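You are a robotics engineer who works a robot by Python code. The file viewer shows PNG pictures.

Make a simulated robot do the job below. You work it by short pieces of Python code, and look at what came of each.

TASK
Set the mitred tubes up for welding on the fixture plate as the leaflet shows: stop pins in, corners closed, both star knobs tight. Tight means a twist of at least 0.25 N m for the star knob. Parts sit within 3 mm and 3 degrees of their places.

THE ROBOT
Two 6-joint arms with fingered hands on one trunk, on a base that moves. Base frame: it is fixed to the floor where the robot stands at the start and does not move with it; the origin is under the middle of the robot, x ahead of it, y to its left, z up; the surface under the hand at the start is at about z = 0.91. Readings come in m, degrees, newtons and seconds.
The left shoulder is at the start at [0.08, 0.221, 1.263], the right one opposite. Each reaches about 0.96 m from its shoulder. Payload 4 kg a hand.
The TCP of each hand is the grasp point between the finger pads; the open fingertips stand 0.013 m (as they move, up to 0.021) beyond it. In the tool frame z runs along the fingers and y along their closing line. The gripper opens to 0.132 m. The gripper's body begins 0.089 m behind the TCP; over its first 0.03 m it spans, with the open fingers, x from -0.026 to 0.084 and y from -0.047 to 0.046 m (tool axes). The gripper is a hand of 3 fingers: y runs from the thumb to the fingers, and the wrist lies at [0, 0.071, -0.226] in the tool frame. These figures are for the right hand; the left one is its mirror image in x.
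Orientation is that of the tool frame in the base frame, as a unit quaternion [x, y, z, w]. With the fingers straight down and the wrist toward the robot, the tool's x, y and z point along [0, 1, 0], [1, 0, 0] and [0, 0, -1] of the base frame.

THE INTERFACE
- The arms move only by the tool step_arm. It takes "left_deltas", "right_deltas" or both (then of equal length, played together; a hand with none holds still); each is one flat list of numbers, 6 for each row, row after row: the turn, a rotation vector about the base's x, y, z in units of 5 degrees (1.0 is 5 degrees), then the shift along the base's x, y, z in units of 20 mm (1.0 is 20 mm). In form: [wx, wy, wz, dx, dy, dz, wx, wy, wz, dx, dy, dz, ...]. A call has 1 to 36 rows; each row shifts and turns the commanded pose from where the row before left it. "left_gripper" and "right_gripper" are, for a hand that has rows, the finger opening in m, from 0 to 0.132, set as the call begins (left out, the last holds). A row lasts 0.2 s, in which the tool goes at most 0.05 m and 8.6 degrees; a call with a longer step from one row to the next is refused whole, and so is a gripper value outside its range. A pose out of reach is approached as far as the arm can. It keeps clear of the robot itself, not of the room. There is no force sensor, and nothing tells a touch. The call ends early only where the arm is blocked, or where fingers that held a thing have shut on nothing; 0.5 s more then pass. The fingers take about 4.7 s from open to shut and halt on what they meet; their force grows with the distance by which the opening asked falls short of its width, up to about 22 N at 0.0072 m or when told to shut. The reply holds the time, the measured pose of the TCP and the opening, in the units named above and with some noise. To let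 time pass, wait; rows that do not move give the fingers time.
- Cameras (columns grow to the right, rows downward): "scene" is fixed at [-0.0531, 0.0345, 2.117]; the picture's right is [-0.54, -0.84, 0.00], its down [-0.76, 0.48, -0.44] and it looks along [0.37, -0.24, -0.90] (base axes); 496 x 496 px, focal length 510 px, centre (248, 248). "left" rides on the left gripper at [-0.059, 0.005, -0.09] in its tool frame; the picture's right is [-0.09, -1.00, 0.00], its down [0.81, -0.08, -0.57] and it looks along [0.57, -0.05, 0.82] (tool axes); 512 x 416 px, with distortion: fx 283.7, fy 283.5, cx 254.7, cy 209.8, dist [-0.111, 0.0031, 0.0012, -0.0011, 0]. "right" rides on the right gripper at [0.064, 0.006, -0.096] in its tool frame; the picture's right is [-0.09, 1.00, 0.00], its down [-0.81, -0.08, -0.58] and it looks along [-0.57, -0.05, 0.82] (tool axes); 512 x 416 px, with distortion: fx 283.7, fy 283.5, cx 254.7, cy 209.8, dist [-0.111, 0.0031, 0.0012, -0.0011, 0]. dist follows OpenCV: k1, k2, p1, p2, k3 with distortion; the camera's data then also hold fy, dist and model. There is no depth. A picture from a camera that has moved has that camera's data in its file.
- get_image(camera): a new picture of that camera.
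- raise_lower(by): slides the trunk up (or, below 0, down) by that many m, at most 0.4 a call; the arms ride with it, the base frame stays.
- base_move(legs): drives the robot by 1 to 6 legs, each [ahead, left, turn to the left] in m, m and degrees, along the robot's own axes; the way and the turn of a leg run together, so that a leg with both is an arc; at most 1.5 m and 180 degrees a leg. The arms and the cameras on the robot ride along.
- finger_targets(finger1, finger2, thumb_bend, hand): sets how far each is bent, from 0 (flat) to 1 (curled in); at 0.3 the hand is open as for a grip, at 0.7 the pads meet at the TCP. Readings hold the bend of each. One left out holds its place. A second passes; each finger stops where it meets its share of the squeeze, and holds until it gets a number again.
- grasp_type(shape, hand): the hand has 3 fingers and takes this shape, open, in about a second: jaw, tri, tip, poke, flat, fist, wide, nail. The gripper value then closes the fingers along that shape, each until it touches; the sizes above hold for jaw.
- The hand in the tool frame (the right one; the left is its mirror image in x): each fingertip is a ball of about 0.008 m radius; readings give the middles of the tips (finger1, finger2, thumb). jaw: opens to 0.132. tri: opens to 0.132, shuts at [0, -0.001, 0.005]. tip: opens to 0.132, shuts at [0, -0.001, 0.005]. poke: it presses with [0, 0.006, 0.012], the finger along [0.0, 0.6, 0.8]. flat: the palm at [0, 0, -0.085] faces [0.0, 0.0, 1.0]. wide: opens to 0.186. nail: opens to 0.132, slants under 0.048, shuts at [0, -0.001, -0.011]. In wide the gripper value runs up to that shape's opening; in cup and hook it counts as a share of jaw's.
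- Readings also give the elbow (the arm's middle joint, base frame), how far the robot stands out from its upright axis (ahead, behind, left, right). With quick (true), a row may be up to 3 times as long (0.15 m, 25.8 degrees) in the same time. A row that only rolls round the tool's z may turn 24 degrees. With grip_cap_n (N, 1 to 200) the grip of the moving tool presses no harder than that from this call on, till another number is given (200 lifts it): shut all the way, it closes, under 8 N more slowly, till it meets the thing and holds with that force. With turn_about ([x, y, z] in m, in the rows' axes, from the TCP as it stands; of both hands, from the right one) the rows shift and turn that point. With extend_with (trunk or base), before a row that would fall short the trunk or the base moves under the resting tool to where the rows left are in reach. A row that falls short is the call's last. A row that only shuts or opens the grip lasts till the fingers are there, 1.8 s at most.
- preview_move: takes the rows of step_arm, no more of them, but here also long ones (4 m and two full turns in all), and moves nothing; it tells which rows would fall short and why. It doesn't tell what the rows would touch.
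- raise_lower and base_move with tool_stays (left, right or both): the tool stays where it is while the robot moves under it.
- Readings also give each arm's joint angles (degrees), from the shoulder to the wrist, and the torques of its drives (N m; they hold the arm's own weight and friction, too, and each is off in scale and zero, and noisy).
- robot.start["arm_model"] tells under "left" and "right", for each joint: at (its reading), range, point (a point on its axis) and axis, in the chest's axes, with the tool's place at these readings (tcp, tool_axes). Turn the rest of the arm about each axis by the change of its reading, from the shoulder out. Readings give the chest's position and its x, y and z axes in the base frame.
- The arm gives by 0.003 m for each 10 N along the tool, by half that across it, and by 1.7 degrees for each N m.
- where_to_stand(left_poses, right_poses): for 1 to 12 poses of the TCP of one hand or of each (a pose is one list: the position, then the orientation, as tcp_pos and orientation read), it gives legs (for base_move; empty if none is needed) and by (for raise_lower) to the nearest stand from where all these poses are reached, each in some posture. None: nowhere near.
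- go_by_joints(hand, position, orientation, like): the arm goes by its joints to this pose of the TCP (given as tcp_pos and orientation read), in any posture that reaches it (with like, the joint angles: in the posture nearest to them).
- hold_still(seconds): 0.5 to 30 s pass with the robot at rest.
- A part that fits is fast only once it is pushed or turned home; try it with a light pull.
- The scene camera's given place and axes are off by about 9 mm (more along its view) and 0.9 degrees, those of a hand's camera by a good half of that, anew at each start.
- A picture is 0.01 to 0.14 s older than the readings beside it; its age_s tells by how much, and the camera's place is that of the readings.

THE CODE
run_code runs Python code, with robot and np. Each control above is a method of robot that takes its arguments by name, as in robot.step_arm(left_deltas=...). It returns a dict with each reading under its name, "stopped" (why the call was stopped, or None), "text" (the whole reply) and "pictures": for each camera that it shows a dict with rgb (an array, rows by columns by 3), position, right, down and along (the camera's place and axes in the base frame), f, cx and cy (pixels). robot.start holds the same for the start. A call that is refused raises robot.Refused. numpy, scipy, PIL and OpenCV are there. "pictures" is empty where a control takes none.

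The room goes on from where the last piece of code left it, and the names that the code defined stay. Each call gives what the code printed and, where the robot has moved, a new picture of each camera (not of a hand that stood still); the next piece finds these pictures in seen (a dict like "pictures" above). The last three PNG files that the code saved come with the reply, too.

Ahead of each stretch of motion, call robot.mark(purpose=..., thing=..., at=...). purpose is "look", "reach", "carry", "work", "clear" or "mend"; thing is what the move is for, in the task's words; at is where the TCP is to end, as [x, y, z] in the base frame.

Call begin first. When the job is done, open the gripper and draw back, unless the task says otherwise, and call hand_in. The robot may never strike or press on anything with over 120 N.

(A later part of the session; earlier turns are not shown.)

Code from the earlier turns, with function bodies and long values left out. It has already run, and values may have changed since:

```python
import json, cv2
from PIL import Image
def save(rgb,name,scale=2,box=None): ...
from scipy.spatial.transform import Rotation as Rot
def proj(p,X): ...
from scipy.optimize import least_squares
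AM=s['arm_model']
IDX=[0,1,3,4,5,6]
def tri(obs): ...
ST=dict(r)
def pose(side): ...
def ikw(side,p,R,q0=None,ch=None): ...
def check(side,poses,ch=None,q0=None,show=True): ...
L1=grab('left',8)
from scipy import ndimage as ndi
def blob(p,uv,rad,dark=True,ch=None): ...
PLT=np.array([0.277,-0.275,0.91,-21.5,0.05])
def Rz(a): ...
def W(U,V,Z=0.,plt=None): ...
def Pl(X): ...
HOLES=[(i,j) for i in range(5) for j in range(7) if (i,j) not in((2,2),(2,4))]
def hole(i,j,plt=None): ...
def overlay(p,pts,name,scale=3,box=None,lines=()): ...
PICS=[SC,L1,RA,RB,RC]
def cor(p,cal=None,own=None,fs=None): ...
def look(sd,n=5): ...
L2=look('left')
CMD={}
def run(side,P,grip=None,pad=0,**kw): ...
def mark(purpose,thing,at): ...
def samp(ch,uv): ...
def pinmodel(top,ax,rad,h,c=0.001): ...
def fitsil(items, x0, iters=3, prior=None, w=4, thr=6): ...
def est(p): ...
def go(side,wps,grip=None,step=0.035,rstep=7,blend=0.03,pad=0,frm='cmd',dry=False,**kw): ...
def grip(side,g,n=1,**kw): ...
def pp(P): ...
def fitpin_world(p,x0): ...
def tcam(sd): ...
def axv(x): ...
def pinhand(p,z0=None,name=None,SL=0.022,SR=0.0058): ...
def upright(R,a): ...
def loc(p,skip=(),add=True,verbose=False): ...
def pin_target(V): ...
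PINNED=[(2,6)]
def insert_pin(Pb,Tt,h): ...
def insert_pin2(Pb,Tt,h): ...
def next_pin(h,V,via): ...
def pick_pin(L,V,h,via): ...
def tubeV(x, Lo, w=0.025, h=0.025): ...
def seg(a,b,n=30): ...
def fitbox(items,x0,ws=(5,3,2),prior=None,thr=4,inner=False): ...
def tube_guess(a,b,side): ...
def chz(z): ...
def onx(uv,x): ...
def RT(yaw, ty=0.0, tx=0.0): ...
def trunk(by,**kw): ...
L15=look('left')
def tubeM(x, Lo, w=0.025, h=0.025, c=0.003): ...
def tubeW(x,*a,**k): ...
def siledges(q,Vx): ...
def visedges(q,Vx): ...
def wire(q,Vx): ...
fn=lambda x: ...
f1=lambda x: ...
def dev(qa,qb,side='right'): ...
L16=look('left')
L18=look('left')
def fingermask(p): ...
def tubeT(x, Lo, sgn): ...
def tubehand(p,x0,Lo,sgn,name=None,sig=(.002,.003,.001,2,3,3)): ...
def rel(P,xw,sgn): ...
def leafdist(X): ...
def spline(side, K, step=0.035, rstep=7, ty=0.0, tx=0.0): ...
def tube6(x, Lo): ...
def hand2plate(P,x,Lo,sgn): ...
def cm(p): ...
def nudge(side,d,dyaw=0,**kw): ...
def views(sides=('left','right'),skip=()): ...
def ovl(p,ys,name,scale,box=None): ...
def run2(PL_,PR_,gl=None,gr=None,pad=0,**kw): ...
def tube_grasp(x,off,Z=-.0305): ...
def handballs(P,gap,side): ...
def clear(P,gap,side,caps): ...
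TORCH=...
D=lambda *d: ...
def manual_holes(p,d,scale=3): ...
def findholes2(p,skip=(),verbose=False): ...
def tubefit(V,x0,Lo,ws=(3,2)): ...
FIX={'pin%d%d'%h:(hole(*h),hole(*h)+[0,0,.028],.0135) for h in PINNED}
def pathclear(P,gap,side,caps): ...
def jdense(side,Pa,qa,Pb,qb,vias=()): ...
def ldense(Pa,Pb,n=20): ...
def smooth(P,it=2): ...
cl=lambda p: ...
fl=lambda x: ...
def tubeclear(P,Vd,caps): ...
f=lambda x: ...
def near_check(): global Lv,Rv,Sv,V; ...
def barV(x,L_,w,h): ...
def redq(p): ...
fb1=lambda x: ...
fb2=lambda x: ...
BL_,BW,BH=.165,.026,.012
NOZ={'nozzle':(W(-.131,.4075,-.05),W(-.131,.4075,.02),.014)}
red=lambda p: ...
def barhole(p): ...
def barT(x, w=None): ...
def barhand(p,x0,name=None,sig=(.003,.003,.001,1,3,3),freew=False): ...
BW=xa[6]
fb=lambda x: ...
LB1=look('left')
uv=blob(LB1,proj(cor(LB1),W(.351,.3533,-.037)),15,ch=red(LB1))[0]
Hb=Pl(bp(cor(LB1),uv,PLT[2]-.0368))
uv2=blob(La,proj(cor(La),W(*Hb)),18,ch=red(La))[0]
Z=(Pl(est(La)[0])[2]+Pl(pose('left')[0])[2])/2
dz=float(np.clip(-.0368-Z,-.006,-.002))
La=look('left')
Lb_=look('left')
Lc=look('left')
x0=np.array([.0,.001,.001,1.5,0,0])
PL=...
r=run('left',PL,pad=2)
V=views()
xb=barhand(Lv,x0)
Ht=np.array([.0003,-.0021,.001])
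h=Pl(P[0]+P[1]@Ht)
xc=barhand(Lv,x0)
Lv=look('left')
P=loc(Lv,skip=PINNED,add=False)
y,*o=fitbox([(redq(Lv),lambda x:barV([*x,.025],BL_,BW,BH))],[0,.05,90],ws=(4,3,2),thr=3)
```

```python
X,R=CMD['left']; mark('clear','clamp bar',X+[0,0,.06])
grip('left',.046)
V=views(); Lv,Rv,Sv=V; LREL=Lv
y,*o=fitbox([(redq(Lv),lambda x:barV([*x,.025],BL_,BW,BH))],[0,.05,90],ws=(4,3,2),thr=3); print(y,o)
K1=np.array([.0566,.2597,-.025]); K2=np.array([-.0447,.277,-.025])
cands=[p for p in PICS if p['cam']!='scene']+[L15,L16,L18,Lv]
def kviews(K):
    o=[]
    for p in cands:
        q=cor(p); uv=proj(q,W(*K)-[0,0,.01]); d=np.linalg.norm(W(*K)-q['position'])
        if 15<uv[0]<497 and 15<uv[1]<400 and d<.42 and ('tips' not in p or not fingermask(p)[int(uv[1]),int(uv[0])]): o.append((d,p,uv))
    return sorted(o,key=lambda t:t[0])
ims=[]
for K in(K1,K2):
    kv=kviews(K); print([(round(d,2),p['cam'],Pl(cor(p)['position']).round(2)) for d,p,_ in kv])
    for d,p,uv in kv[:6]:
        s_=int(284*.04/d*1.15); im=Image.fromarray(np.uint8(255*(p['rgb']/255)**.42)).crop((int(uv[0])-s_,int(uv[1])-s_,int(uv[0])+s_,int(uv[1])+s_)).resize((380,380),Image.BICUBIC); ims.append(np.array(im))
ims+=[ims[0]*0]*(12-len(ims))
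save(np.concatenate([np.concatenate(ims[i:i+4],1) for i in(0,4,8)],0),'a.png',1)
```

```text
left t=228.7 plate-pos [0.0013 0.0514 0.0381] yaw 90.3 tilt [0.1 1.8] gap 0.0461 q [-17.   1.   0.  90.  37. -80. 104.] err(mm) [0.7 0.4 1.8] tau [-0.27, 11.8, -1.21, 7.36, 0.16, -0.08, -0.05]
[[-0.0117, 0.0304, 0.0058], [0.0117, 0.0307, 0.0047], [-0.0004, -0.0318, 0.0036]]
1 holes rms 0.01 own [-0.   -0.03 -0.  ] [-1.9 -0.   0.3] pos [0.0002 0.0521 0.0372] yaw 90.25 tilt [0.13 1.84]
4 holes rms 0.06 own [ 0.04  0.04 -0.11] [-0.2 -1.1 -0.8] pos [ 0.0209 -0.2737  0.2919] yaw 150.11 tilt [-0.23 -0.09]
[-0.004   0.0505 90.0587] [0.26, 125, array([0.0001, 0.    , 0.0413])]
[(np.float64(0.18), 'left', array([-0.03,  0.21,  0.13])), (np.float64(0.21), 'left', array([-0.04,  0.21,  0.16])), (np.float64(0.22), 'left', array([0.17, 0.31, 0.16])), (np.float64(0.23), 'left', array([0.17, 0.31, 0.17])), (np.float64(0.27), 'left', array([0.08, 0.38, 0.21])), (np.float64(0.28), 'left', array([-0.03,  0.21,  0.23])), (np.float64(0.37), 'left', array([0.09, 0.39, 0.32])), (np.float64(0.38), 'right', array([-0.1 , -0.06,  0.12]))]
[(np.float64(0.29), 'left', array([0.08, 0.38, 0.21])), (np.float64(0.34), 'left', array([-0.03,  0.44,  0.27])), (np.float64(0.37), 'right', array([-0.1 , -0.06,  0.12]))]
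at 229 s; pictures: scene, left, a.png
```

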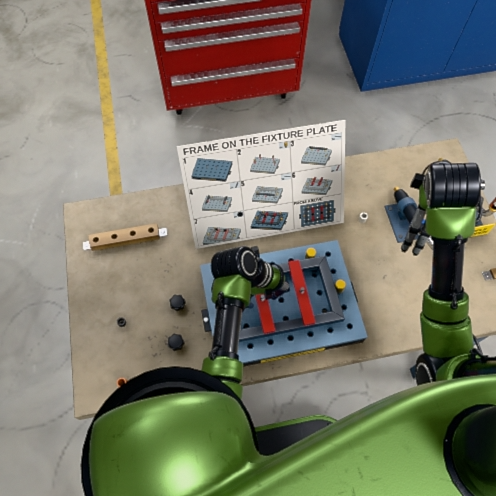

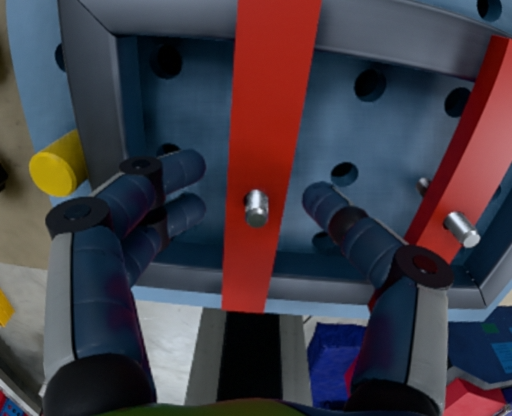

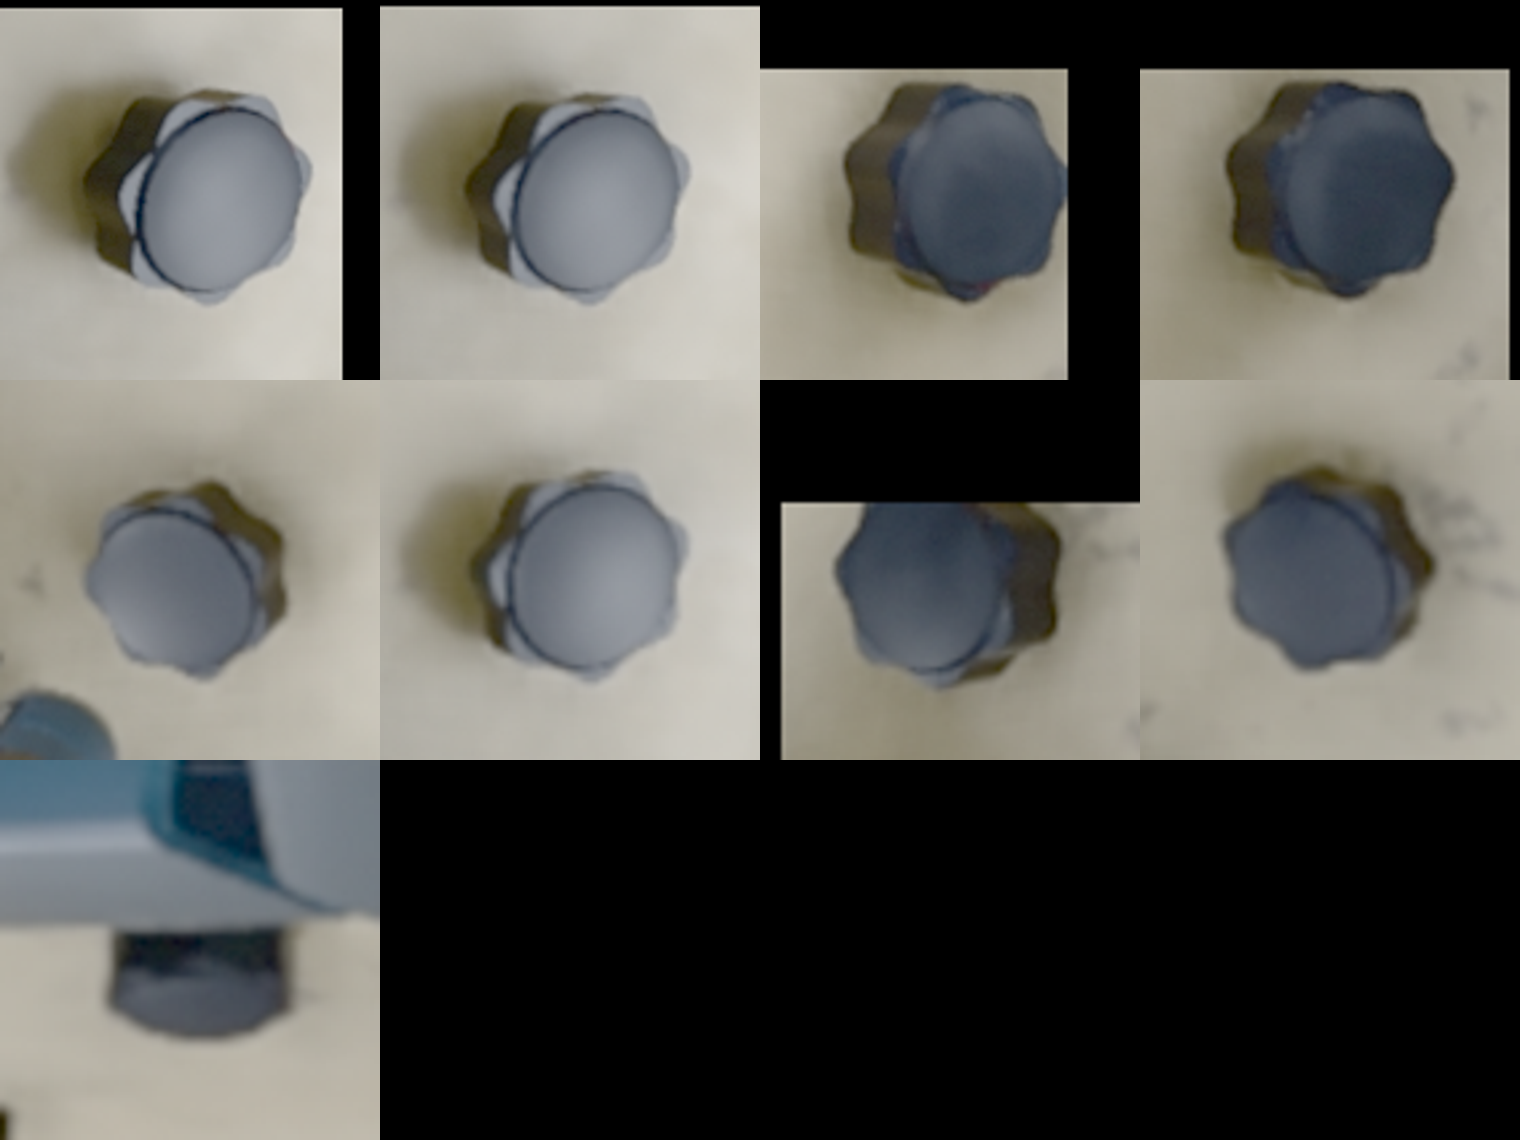

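```python
th=np.linspace(0,2*np.pi,85)
def knobrings(r0,a,phi,z1,z2,hd=.003):
    rr=r0+a*np.cos(7*(th-np.radians(phi))); c=np.c_[np.cos(th),np.sin(th)]
    return [np.c_[c*rr[:,None],0*th+z1],np.c_[c*rr[:,None],0*th+z2],np.c_[c*(r0-a)*.97,0*th+z2+hd*.6],np.c_[c*(r0-a)*.5,0*th+z2+hd]]
def ksil(q,rings,org,n,ss=6):
    m=np.zeros((n*ss,n*ss),np.uint8); U=[np.int32(np.round(((proj(q,X)-org+.5)*ss-.5)*16)) for X in rings]
    for u in U: cv2.fillPoly(m,[u],255,cv2.LINE_8,4)
    for i in range(len(th)-1): cv2.fillConvexPoly(m,np.array([U[0][i],U[0][i+1],U[1][i+1],U[1][i]]),255,cv2.LINE_8,4)
    return cv2.GaussianBlur(cv2.resize(m.astype(np.float32)/255,(n,n),interpolation=cv2.INTER_AREA),(0,0),.7)
def kworld(x,sh): return [PLT[:3]+(X+[x[0],x[1],0])@Rz(PLT[3]).T for X in knobrings(sh[0],sh[1],x[2],sh[2],sh[3],sh[4])]
def kitem(p,K):
    q=cor(p); uv=proj(q,W(*K)-[0,0,.005]); n=int(2*q['f']*.036/np.linalg.norm(W(*K)-q['position'])*1.15); org=(uv-n/2).astype(int)
    yy,xx=np.mgrid[0:n,0:n]; P=np.stack([xx+org[0],yy+org[1]],-1).astype(float); c=np.asarray(p['rgb'],float)
    g=samp(1.6*c[...,0]-c[...,2],P); ok=(P[...,0]>=0)&(P[...,1]>=0)&(P[...,0]<c.shape[1])&(P[...,1]<c.shape[0])
    if 'tips' in p: ok&=samp(fingermask(p).astype(float),P)<.5
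    bg=ndi.grey_dilation(g,size=(5,5)); d=np.where(bg>55,np.clip((bg*.9-g)/(bg*.9-22),0,1),1.); return q,org,n,d,ok
def kfit(items,fn,x0,st):
    x0=np.array(x0,float); st=np.array(st,float)
    f=lambda x:np.concatenate([((ksil(q,fn(x),org,n)-d)*ok).ravel() for q,org,n,d,ok in items])
    x=x0.copy()
    for it in range(14):
        r=f(x); J=np.array([(f(x+e)-f(x-e))/2 for e in np.diag(st)]).T; x+=np.clip(-np.linalg.solve(J.T@J+1e-3*np.eye(len(x)),J.T@r),-4,4)*st
    return x,float((f(x)**2).sum())
it1=[kitem(p,K1) for _,p,_ in kviews(K1)[:7]]; sh0=[.0195,.0015,-.04,-.026,.003]
best=min(range(0,51,6),key=lambda ph:sum((((ksil(q,kworld([*K1[:2],ph],sh0),o,n)-d)*ok)**2).sum() for q,o,n,d,ok in it1))
xk,c=kfit(it1,lambda x:kworld(x[:3],[*x[3:],.003]),[*K1[:2],best,*sh0[:4]],[3e-4,3e-4,2,2e-4,2e-4,5e-4,5e-4]); print(xk,c); KS=[*xk[3:],.003]
it2=[kitem(p,K2) for _,p,_ in kviews(K2)[:2]]+[kitem(L1,K2)]
best=min(range(0,51,6),key=lambda ph:sum((((ksil(q,kworld([*K2[:2],ph],KS),o,n)-d)*ok)**2).sum() for q,o,n,d,ok in it2))
xk2,c=kfit(it2,lambda x:kworld(x,KS),[*K2[:2],best],[3e-4,3e-4,2]); print(xk2,c)
ims=[]
for K,x,ii in((K1,xk,(0,3,4)),(K2,xk2,(1,2))):
    for i in ii:
        d,p,uv=kviews(K)[i]; u=uv.astype(int); pg=dict(p); pg['rgb']=255*(p['rgb']/255)**.45
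        ims.append(overlay(pg,[],None,5,(u[0]-50,u[1]-50,u[0]+50,u[1]+50),lines=[proj(cor(p),X) for X in kworld(x[:3],KS)[:2]]))
pg=dict(L2); pg['rgb']=255*(L2['rgb']/255)**.6; ims.append(overlay(pg,[],None,20,(150,337,175,362)))
save(np.concatenate([np.concatenate(ims[:3],1),np.concatenate(ims[3:],1)],0),'a.png',1)
for Vv in(.05,-.05):
    q=np.array(ST['left_joint angles']); print(Vv)
    for yw in(150,140,130,60,45,30,20,10,0):
        q,e=ikw('left',W(0,Vv,.065),RT(yw,2),q); print(yw,q.round(0))
```

```text
[ 0.0559  0.2586 12.1416  0.0194  0.0011 -0.0483 -0.0248] 2223.3890647012227
[-0.0461  0.2775  3.2276] 193.78965718634532
0.05
150 [-24.  -4.   0. 100.   4. -58. 174.]
140 [-23.  -4.   0. 100.  12. -60. 160.]
130 [-21.  -3.   0.  99.  19. -63. 148.]
60 [ -17.    7.    0.   88.   38. -102.   83.]
45 [ -17.    9.    0.   85.   36. -110.   70.]
30 [ -19.   11.    0.   82.   31. -117.   57.]
20 [ -20.   13.    0.   80.   27. -121.   48.]
10 [ -21.   14.    0.   79.   23. -124.   39.]
0 [ -22.   14.    0.   78.   17. -127.   28.]
-0.05
150 [-37.   4.   0.  92.  -6. -58. 189.]
140 [-36.   4.   0.  92.   3. -57. 175.]
130 [-34.   4.   0.  91.  11. -59. 162.]
60 [-29.  13.   0.  80.  38. -93.  91.]
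45 [ -29.   16.    0.   76.   37. -101.   78.]
30 [ -30.   18.    0.   72.   34. -108.   66.]
20 [ -30.   20.    0.   70.   31. -113.   57.]
10 [ -31.   21.    0.   68.   27. -117.   48.]
0 [ -32.   23.    0.   66.   23. -120.   38.]
at 229 s; pictures: a.png
```

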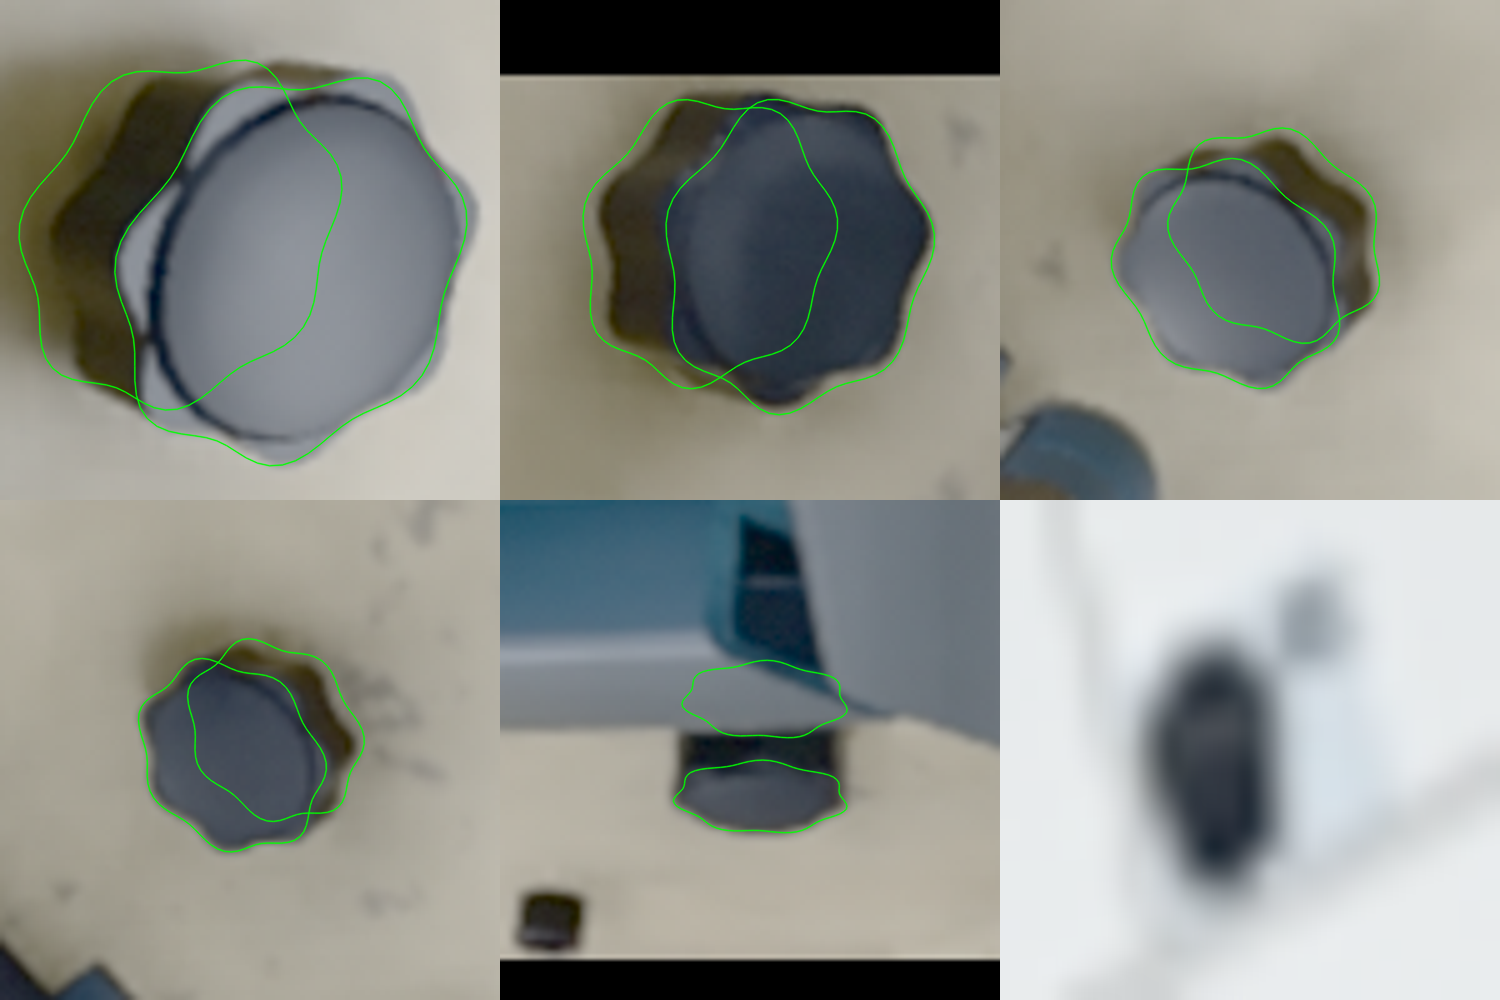

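```python
import inspect
Lv,Rv,Sv=views()
save(Lv['rgb'],'a.png',2); save(Rv['rgb'],'b.png',2); save(Sv['rgb'],'c.png',2)
```

```text
1 holes rms 0.01 own [-0.   -0.03 -0.  ] [-1.9 -0.   0.3] pos [0.0002 0.0521 0.0372] yaw 90.25 tilt [0.13 1.84]
4 holes rms 0.06 own [ 0.04  0.04 -0.11] [-0.2 -1.1 -0.8] pos [ 0.0209 -0.2737  0.2919] yaw 150.10 tilt [-0.23 -0.09]
at 229 s; pictures: a.png, b.png, c.png
```

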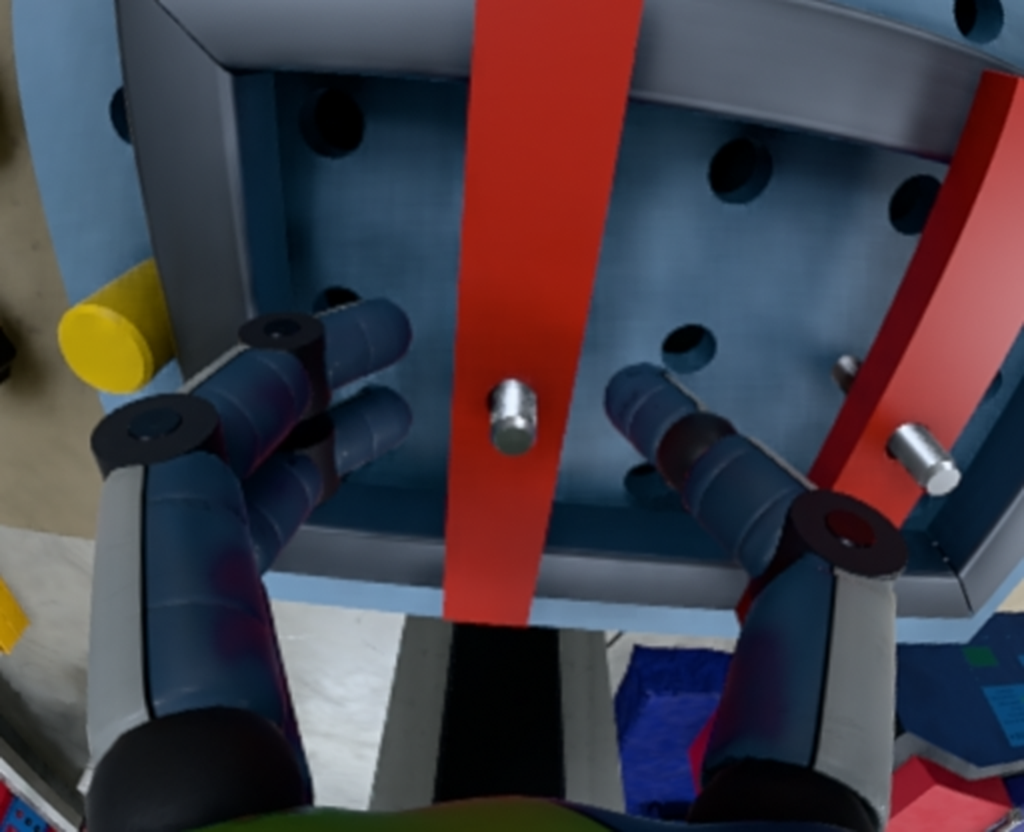

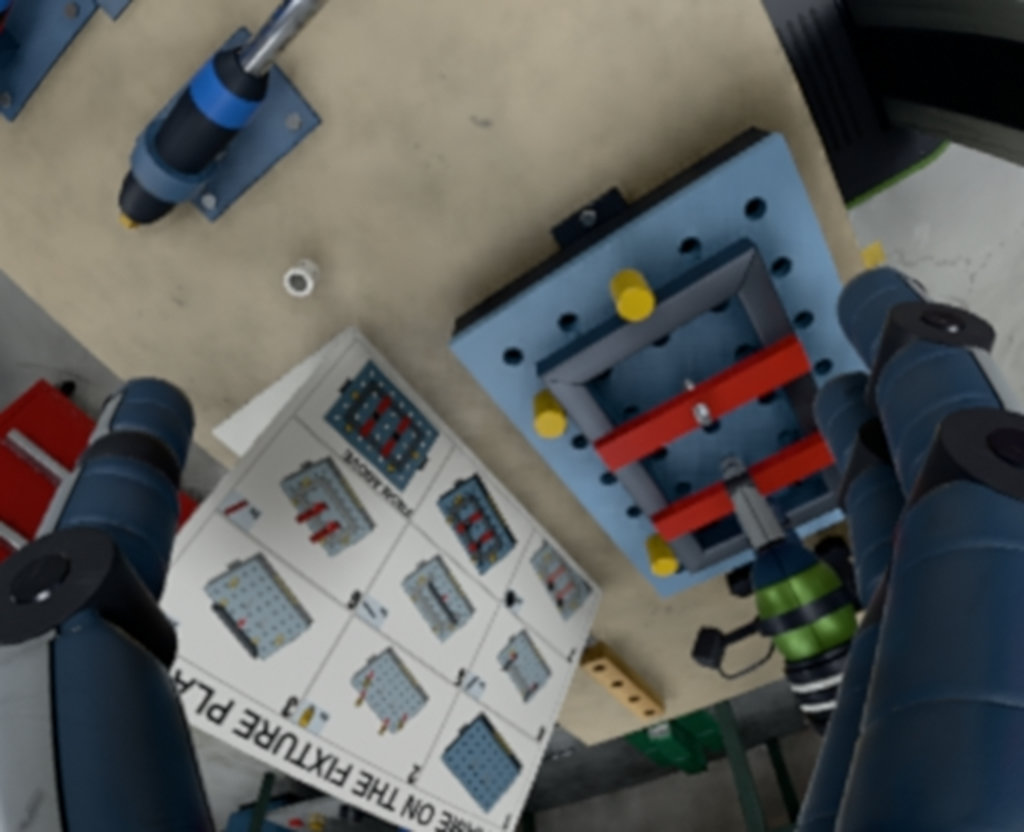

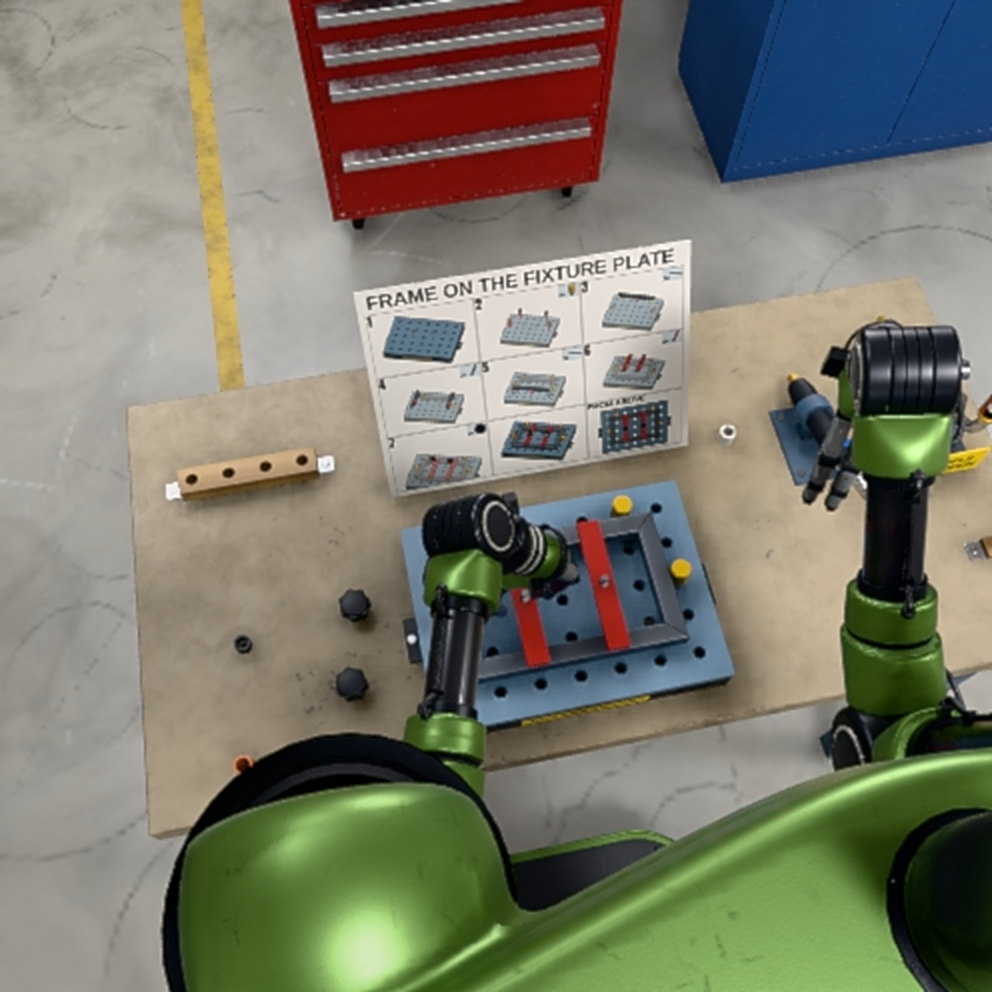

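```python
print(AM['left']['range'], IDX)
print(KS,xk,xk2,FIX.keys())
c=Pl(CMD['left'][0]); print(c)
P=spline('left',[(c[0],c[1],c[2],90.2,1.7,0),(c[0]+.001,c[1]+.003,.075,91,2,0),(.025,.15,.095,102,2.5,0),(.0563,.250,.06,113,2.5,0),(.0572,.2572,.015,114.9,2.5,0)])
check('left',P); pathclear(P,.06,'left',{**FIX,**TORCH,**NOZ})
for p in P: print(Pl(p[0]).round(3))
```

```text
[[-107.0, 107.0], [-66.0, 124.0], [0.0, 0.0], [2.0, 147.0], [-164.0, 164.0], [-115.0, 115.0], [-172.0, 172.0]] [0, 1, 3, 4, 5, 6]
[np.float64(0.01937112070844178), np.float64(0.001075651578414591), np.float64(-0.04825552491369381), np.float64(-0.024809872813447632), 0.003] [ 0.0559  0.2586 12.1416  0.0194  0.0011 -0.0483 -0.0248] [-0.0461  0.2775  3.2276] dict_keys(['pin26', 'pin05', 'pin01', 'pin20', 'studL', 'studR'])
[0.0006 0.051  0.0363]
left n 10 err 0.0000 margins [ 91.  67.  47. 127.  25.  63.] qend [ 12.   6.   0.  80.  37. -79.  99.] elbow zmin 1.21
{'studL': 0.0243} leaf 0.140
[0.001 0.051 0.036]
[0.001 0.051 0.049]
[0.002 0.055 0.076]
[0.01  0.088 0.089]
[0.018 0.123 0.094]
[0.027 0.158 0.095]
[0.038 0.193 0.089]
[0.049 0.226 0.078]
[0.057 0.252 0.055]
[0.057 0.257 0.028]
[0.057 0.257 0.015]
at 229 s; pictures: none, as the robot has not moved
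```

```python
mark('reach','star knob',W(.0567,.2583,-.027))
P=spline('left',[(c[0],c[1],c[2],90.2,1.7,0),(c[0]+.001,c[1]+.003,.075,91,2,0),(.025,.15,.095,102,2.5,0),(.0563,.251,.06,113,2.5,0),(.0567,.2583,.012,114.9,2.5,0)])
run('left',P,grip=.062,pad=1)
Lv,Rv,Sv=views()
save(Lv['rgb'],'a.png',2)
q=cor(Lv); uv=proj(q,W(.0563,.2592,-.03)); print(uv)
b=tuple(int(v) for v in np.r_[uv-60,uv+60])
g=dict(Lv); g['rgb']=255*(np.clip(Lv['rgb'],0,255)/255.)**.55
overlay(g,[],'b.png',8,b,[proj(q,X) for X in kworld([.0563,.2592,12],[.0195,.0012,-.039,-.025,.003])])
save(g['rgb'],'c.png',8,b)
```

```text
left t=231.6 plate-pos [0.0587 0.259  0.0099] yaw 114.9 tilt [-0.8  2.4] gap 0.0610 q [ 12.   6.   0.  80.  37. -78.  98.] err(mm) [ 2.   0.7 -2.1] tau [-0.22, 13.47, -0.44, 7.82, 0.11, -0.19, 0.0]
3 holes rms 0.02 own [-0.01 -0.01 -0.03] [-0.4 -0.1  0.4] pos [0.0575 0.2605 0.0099] yaw 114.89 tilt [-0.88  2.35]
5 holes rms 0.09 own [ 0.01  0.03 -0.03] [ 0.2  0.2 -1.2] pos [ 0.0207 -0.2729  0.2917] yaw 150.08 tilt [-0.22 -0.14]
[255.8879 164.6903]
at 232 s; pictures: scene, left, a.png, b.png, c.png
```

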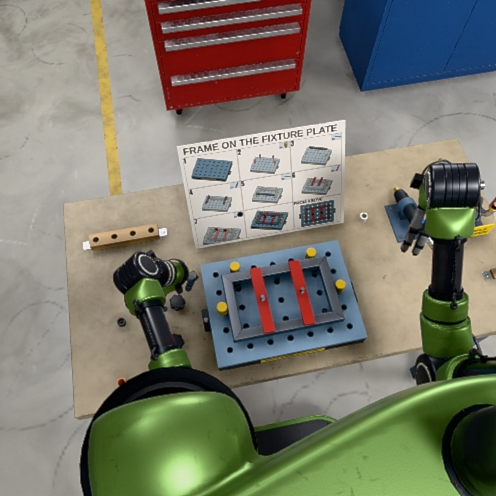

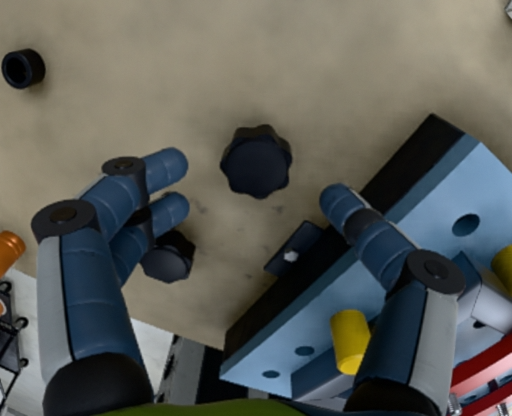

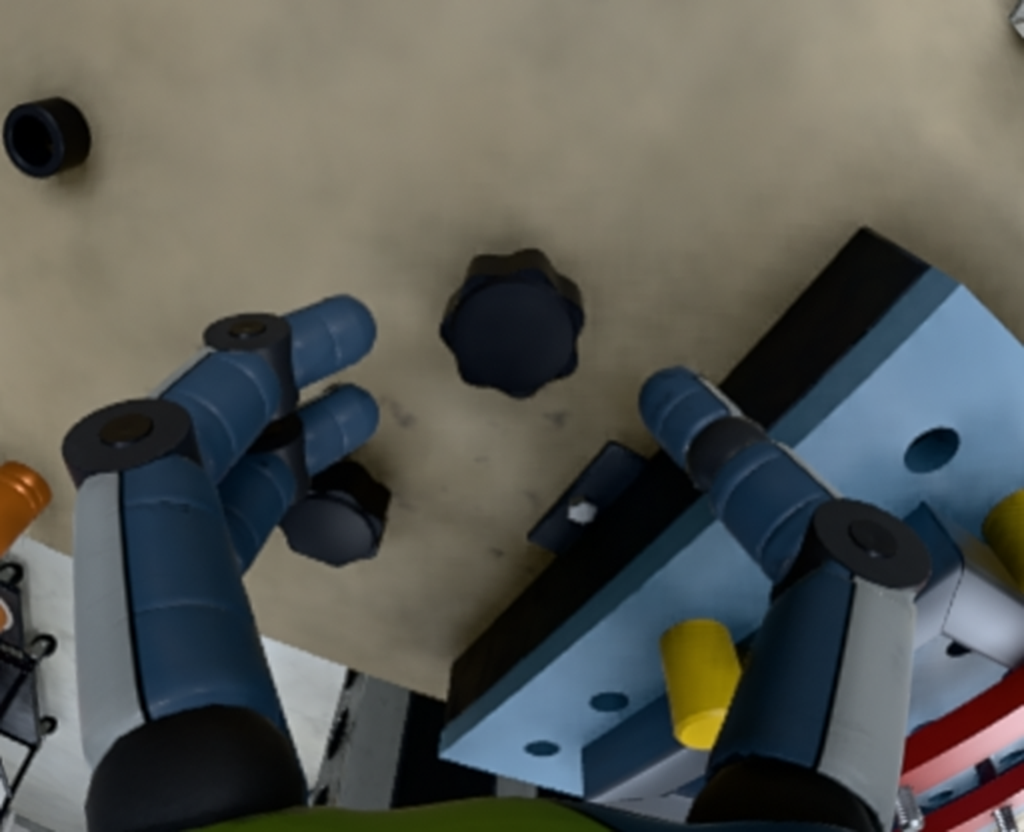

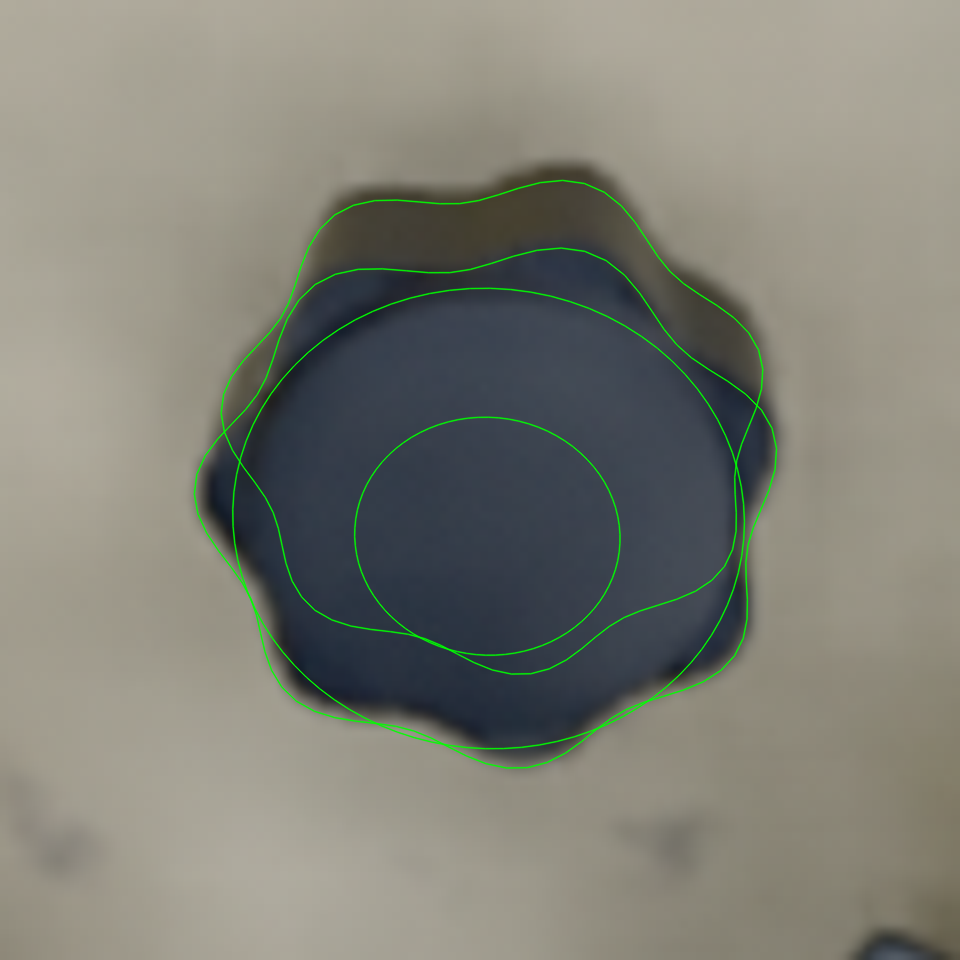

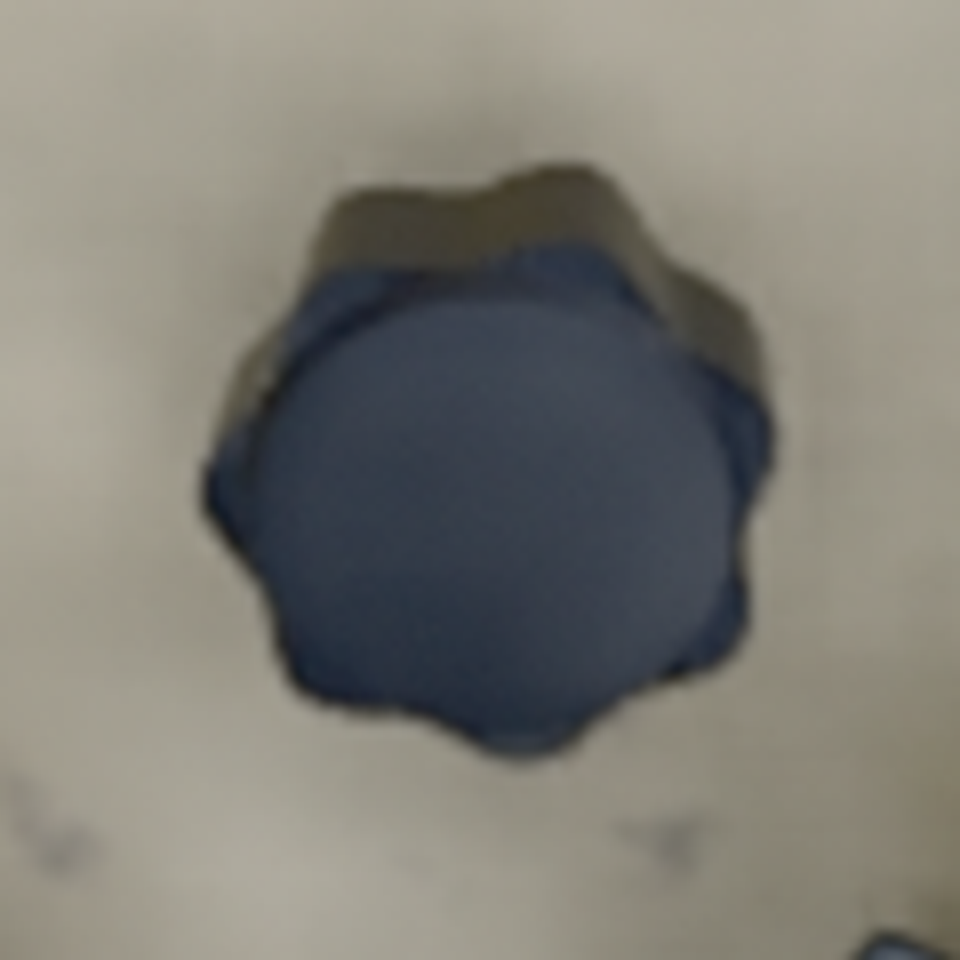

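```python
thk=np.linspace(0,2*np.pi,211)
def kn3(C,R,sh):
    # star outline rings; C = centre of star top plane, R: z up, x along a lobe; sh=(r0,a,h)
    rr=sh[0]+sh[1]*np.cos(7*thk); ring=np.c_[rr*np.cos(thk),rr*np.sin(thk),0*thk]
    return [C+(ring-[0,0,sh[2]*t])@R.T for t in np.linspace(0,1,9)]
def radial(q,rings,c,ang):
    o=[]
    for X in rings:
        d=proj(q,X)-c; o.append(np.interp(ang,np.arctan2(d[:,1],d[:,0]),np.hypot(*d.T),period=2*np.pi))
    return np.array(o)
def kedges(img,c,ang,r0,w=3.5,sign=1):
    t=np.arange(-w,w+.01,.1); P=c+(r0[:,None]+t)[...,None]*np.c_[np.cos(ang),np.sin(ang)][:,None]
    v=ndi.map_coordinates(img,[P[...,1],P[...,0]],order=3,mode='nearest'); g=sign*np.gradient(ndi.gaussian_filter1d(v,4,axis=1),axis=1)*10
    i=g.argmax(1); return r0+t[i],g.max(1)*((i>2)&(i<len(t)-3))
ang=np.linspace(-np.pi,np.pi,120,endpoint=False)
def kw(x,sh): return kn3(W(*x[:3]),Rz(PLT[3]+x[3]),sh)
x0=[.0563,.2592,-.026,12]; sh0=[.019,.0012,.014]
KV1=Lv; its=[]
for p,wt in ((Lv,1),(Rv,1)):
    q=cor(p); cc=proj(q,W(*x0[:3])); r0=radial(q,kw(x0,sh0),cc,ang).max(0); im=(np.asarray(p['rgb'],float).mean(2)/255)**1.0*255
    r,g=kedges(im,cc,ang,r0,3); ok=g>15; its.append((q,cc,r,ok)); print(ok.sum(),cc)
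# top edge from colour
q,cc,_,_=its[0]; rgb=np.asarray(Lv['rgb'],float); rt=radial(q,kw(x0,sh0),cc,ang); r2,g2=kedges(rgb[...,0]-rgb[...,2],cc,ang,rt[0],2.5); ok2=(rt.max(0)-rt[0]>5)&(g2>3)
def f(x):
    K=kw(x[:4],x[4:]); return np.r_[np.concatenate([(radial(q_,K,c_,ang).max(0)-r_)[o_] for q_,c_,r_,o_ in its]),.7*(radial(q,K,cc,ang)[0]-r2)[ok2]]
s=least_squares(f,x0+sh0,x_scale=[.001]*3+[1]+[.001]*3,loss='soft_l1',f_scale=.3,diff_step=None); print(s.x.round(5),np.sqrt((s.fun**2).mean()),np.sqrt(np.diag(np.linalg.inv(s.jac.T@s.jac))).round(5)*.3)
g=dict(Lv); g['rgb']=255*(np.clip(Lv['rgb'],0,255)/255.)**.55
K=kw(s.x[:4],s.x[4:]); overlay(g,[],'b.png',8,b,[proj(q,X) for X in (K[0],K[-1])])
g=dict(Rv); g['rgb']=255*(np.clip(Rv['rgb'],0,255)/255.)**.55; uv=its[1][1]; bb=tuple(int(v) for v in np.r_[uv-[30,45],uv+[70,35]])
overlay(g,[],'a.png',10,bb,[proj(its[1][0],X) for X in (K[0],K[-1])]); save(g['rgb'],'c.png',10,bb)
```

```text
120 [255.6461 167.7697]
110 [372.6239 292.5561]
[ 0.0566  0.2591 -0.0256 13.0096  0.0195  0.0013  0.0163] 0.3459670613254424 [0.     0.     0.0001 0.1733 0.     0.     0.0002]
at 232 s; pictures: b.png, a.png, c.png
```

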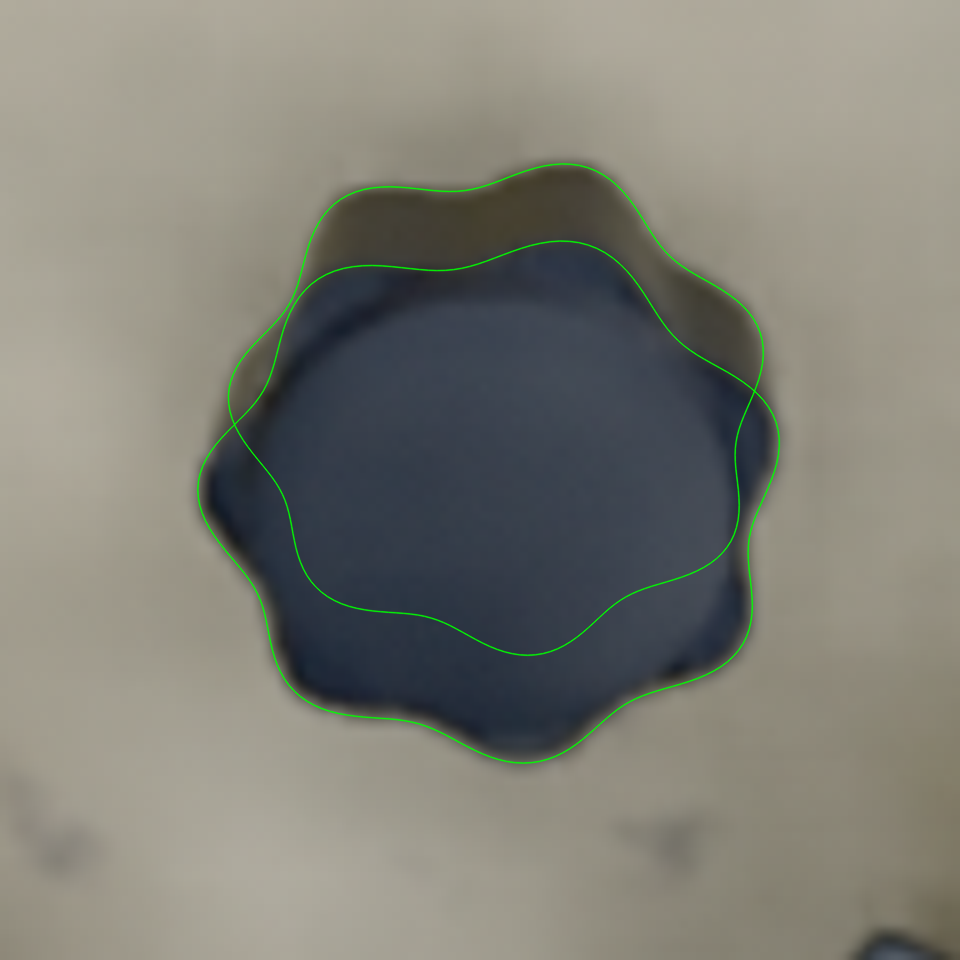

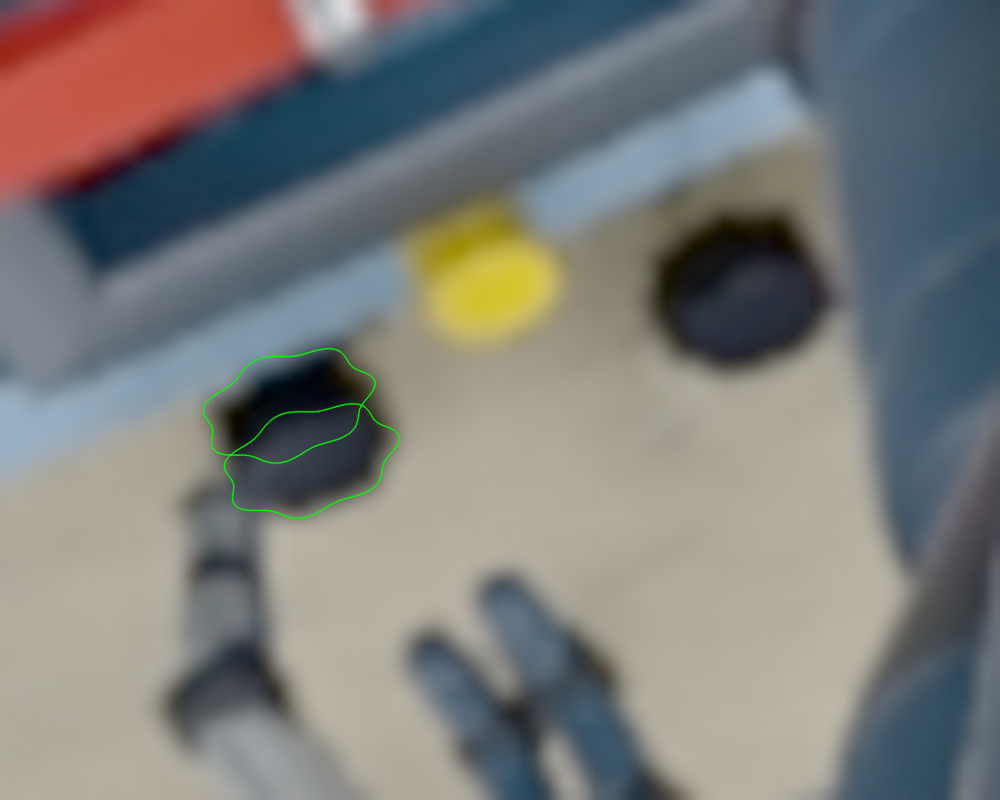

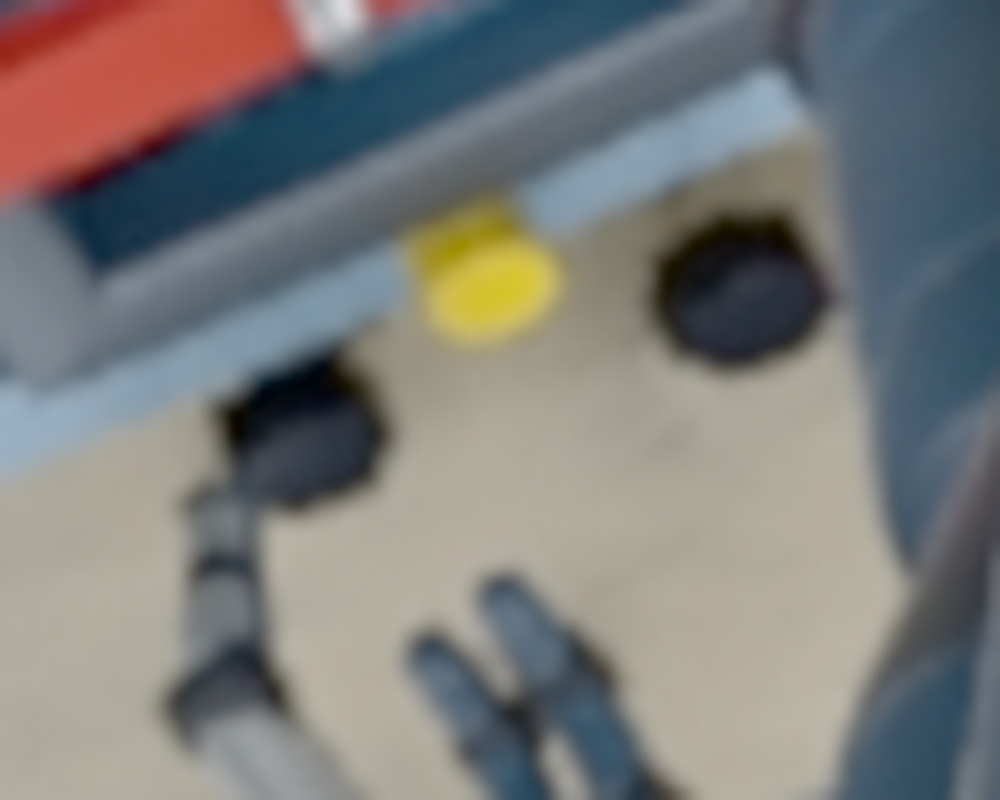

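```python
KSH=list(s.x[4:]); KX1=s.x[:4].copy()
go('left',[(W(.0564,.2565,-.0268),RT(115.9,1.5))],step=.016,pad=1)
def kfit1(p,C0,R0,free='xyr',sh=None,w=3,name=None,prior=None,gmin=12,q=None):
    # pose of a knob from its outline in one hand picture
    sh=sh or KSH; q=q or cor(p); im=np.asarray(p['rgb'],float).mean(2); m=ndi.binary_dilation(fingermask(p),iterations=1)
    sd=np.array([.01,.01,.01 if 'z' in free else 1e-5]+[.1 if 't' in free else 1e-5]*2+[.3]) if prior is None else np.array(prior)
    mk=lambda x:(C0+x[:3],Rot.from_rotvec(x[3:]).as_matrix()@R0); x=np.zeros(6)
    for ww in (w*2,w,2):
        C,R=mk(x); cc=proj(q,C); r0=radial(q,kn3(C,R,sh),cc,ang).max(0); r,g=kedges(im,cc,ang,r0,ww)
        E=cc+r[:,None]*np.c_[np.cos(ang),np.sin(ang)]; ok=(g>gmin)&(samp(m.astype(float),E)<.5)
        s=least_squares(lambda x:np.r_[(radial(q,kn3(*mk(x),sh),cc,ang).max(0)-r)[ok]/.3,x/sd],x,x_scale=[.001]*3+[.02]*3,loss='soft_l1'); x=s.x
    C,R=mk(x); print('n',ok.sum(),'rms %.2f'%(np.sqrt((s.fun[:-6]**2).mean())*.3),end=' ')
    if name:
        g=dict(p); g['rgb']=255*(np.clip(p['rgb'],0,255)/255.)**.6; K=kn3(C,R,sh)
        overlay(g,E[ok],name,6,tuple(int(v) for v in np.r_[cc-80,cc+80]),[proj(q,X) for X in (K[0],K[-1])])
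    return C,R
def kshow(C,R,T=None):
    A=Rz(PLT[3]).T@R; o='knob %s phase %.1f lean %s'%(Pl(C).round(4),np.degrees(np.arctan2(A[1,0],A[0,0])),np.degrees(A[:2,2]).round(1))
    if T is not None:
        B=T[1].T@R; o+=' | in tool %s axis %s lobe %.1f'%((T[1].T@(C-T[0])).round(4),np.degrees(B[:2,2]).round(1),np.degrees(np.arctan2(B[0,0],B[1,0])))
    print(o)
Lv=look('left'); T=loc(Lv,skip=PINNED,add=False)
C,R=kfit1(Lv,W(*KX1[:3]),Rz(PLT[3]+115.9),'xyzr',name='a.png'); kshow(C,R,T); print(Lv['tips'])
C,R=kfit1(Lv,W(*KX1[:3]),Rz(PLT[3]+115.9),'xyzrt'); kshow(C,R,T)
```

```text
left n 3 err 0.0000 margins [ 95.  72.  67. 125.  36.  74.] qend [ 12.   7.   0.  72.  39. -73.  94.] elbow zmin 1.21
left t=233.0 plate-pos [ 0.0589  0.2575 -0.0262] yaw 115.9 tilt [-0.4  1.6] gap 0.0610 q [ 12.   7.   0.  72.  39. -72.  94.] err(mm) [2.5 1.  0.6] tau [-1.0, 13.84, -0.48, 6.59, 0.11, -0.08, 0.04]
Traceback (most recent call last):
  File "code57", line 10, in findholes2
    q=cor(p); c=np.asarray(p['rgb'],float); g=c[...,2]; out={}; rs=[]; fm=fingermask(p).astype(float) if 'tips' in p else 0*g
                                                                          ~~~~~~~~~~^^^
  File "code43", line 6, in fingermask
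    T=tcam(p['cam']); m=np.zeros(p['rgb'].shape[:2],np.uint8)
  File "code17", line 2, in tcam
    def tcam(sd): return cor(toolcam(sd))
                             ~~~~~~~^^^^
  File "code11", line 11, in toolcam
    p={k:v for k,v in s['pictures'][sd].items() if k!='rgb'}; p['cam']=sd
                      ~^^^^^^^^^^^^
KeyError: 'pictures'
at 233 s; pictures: scene, left
```

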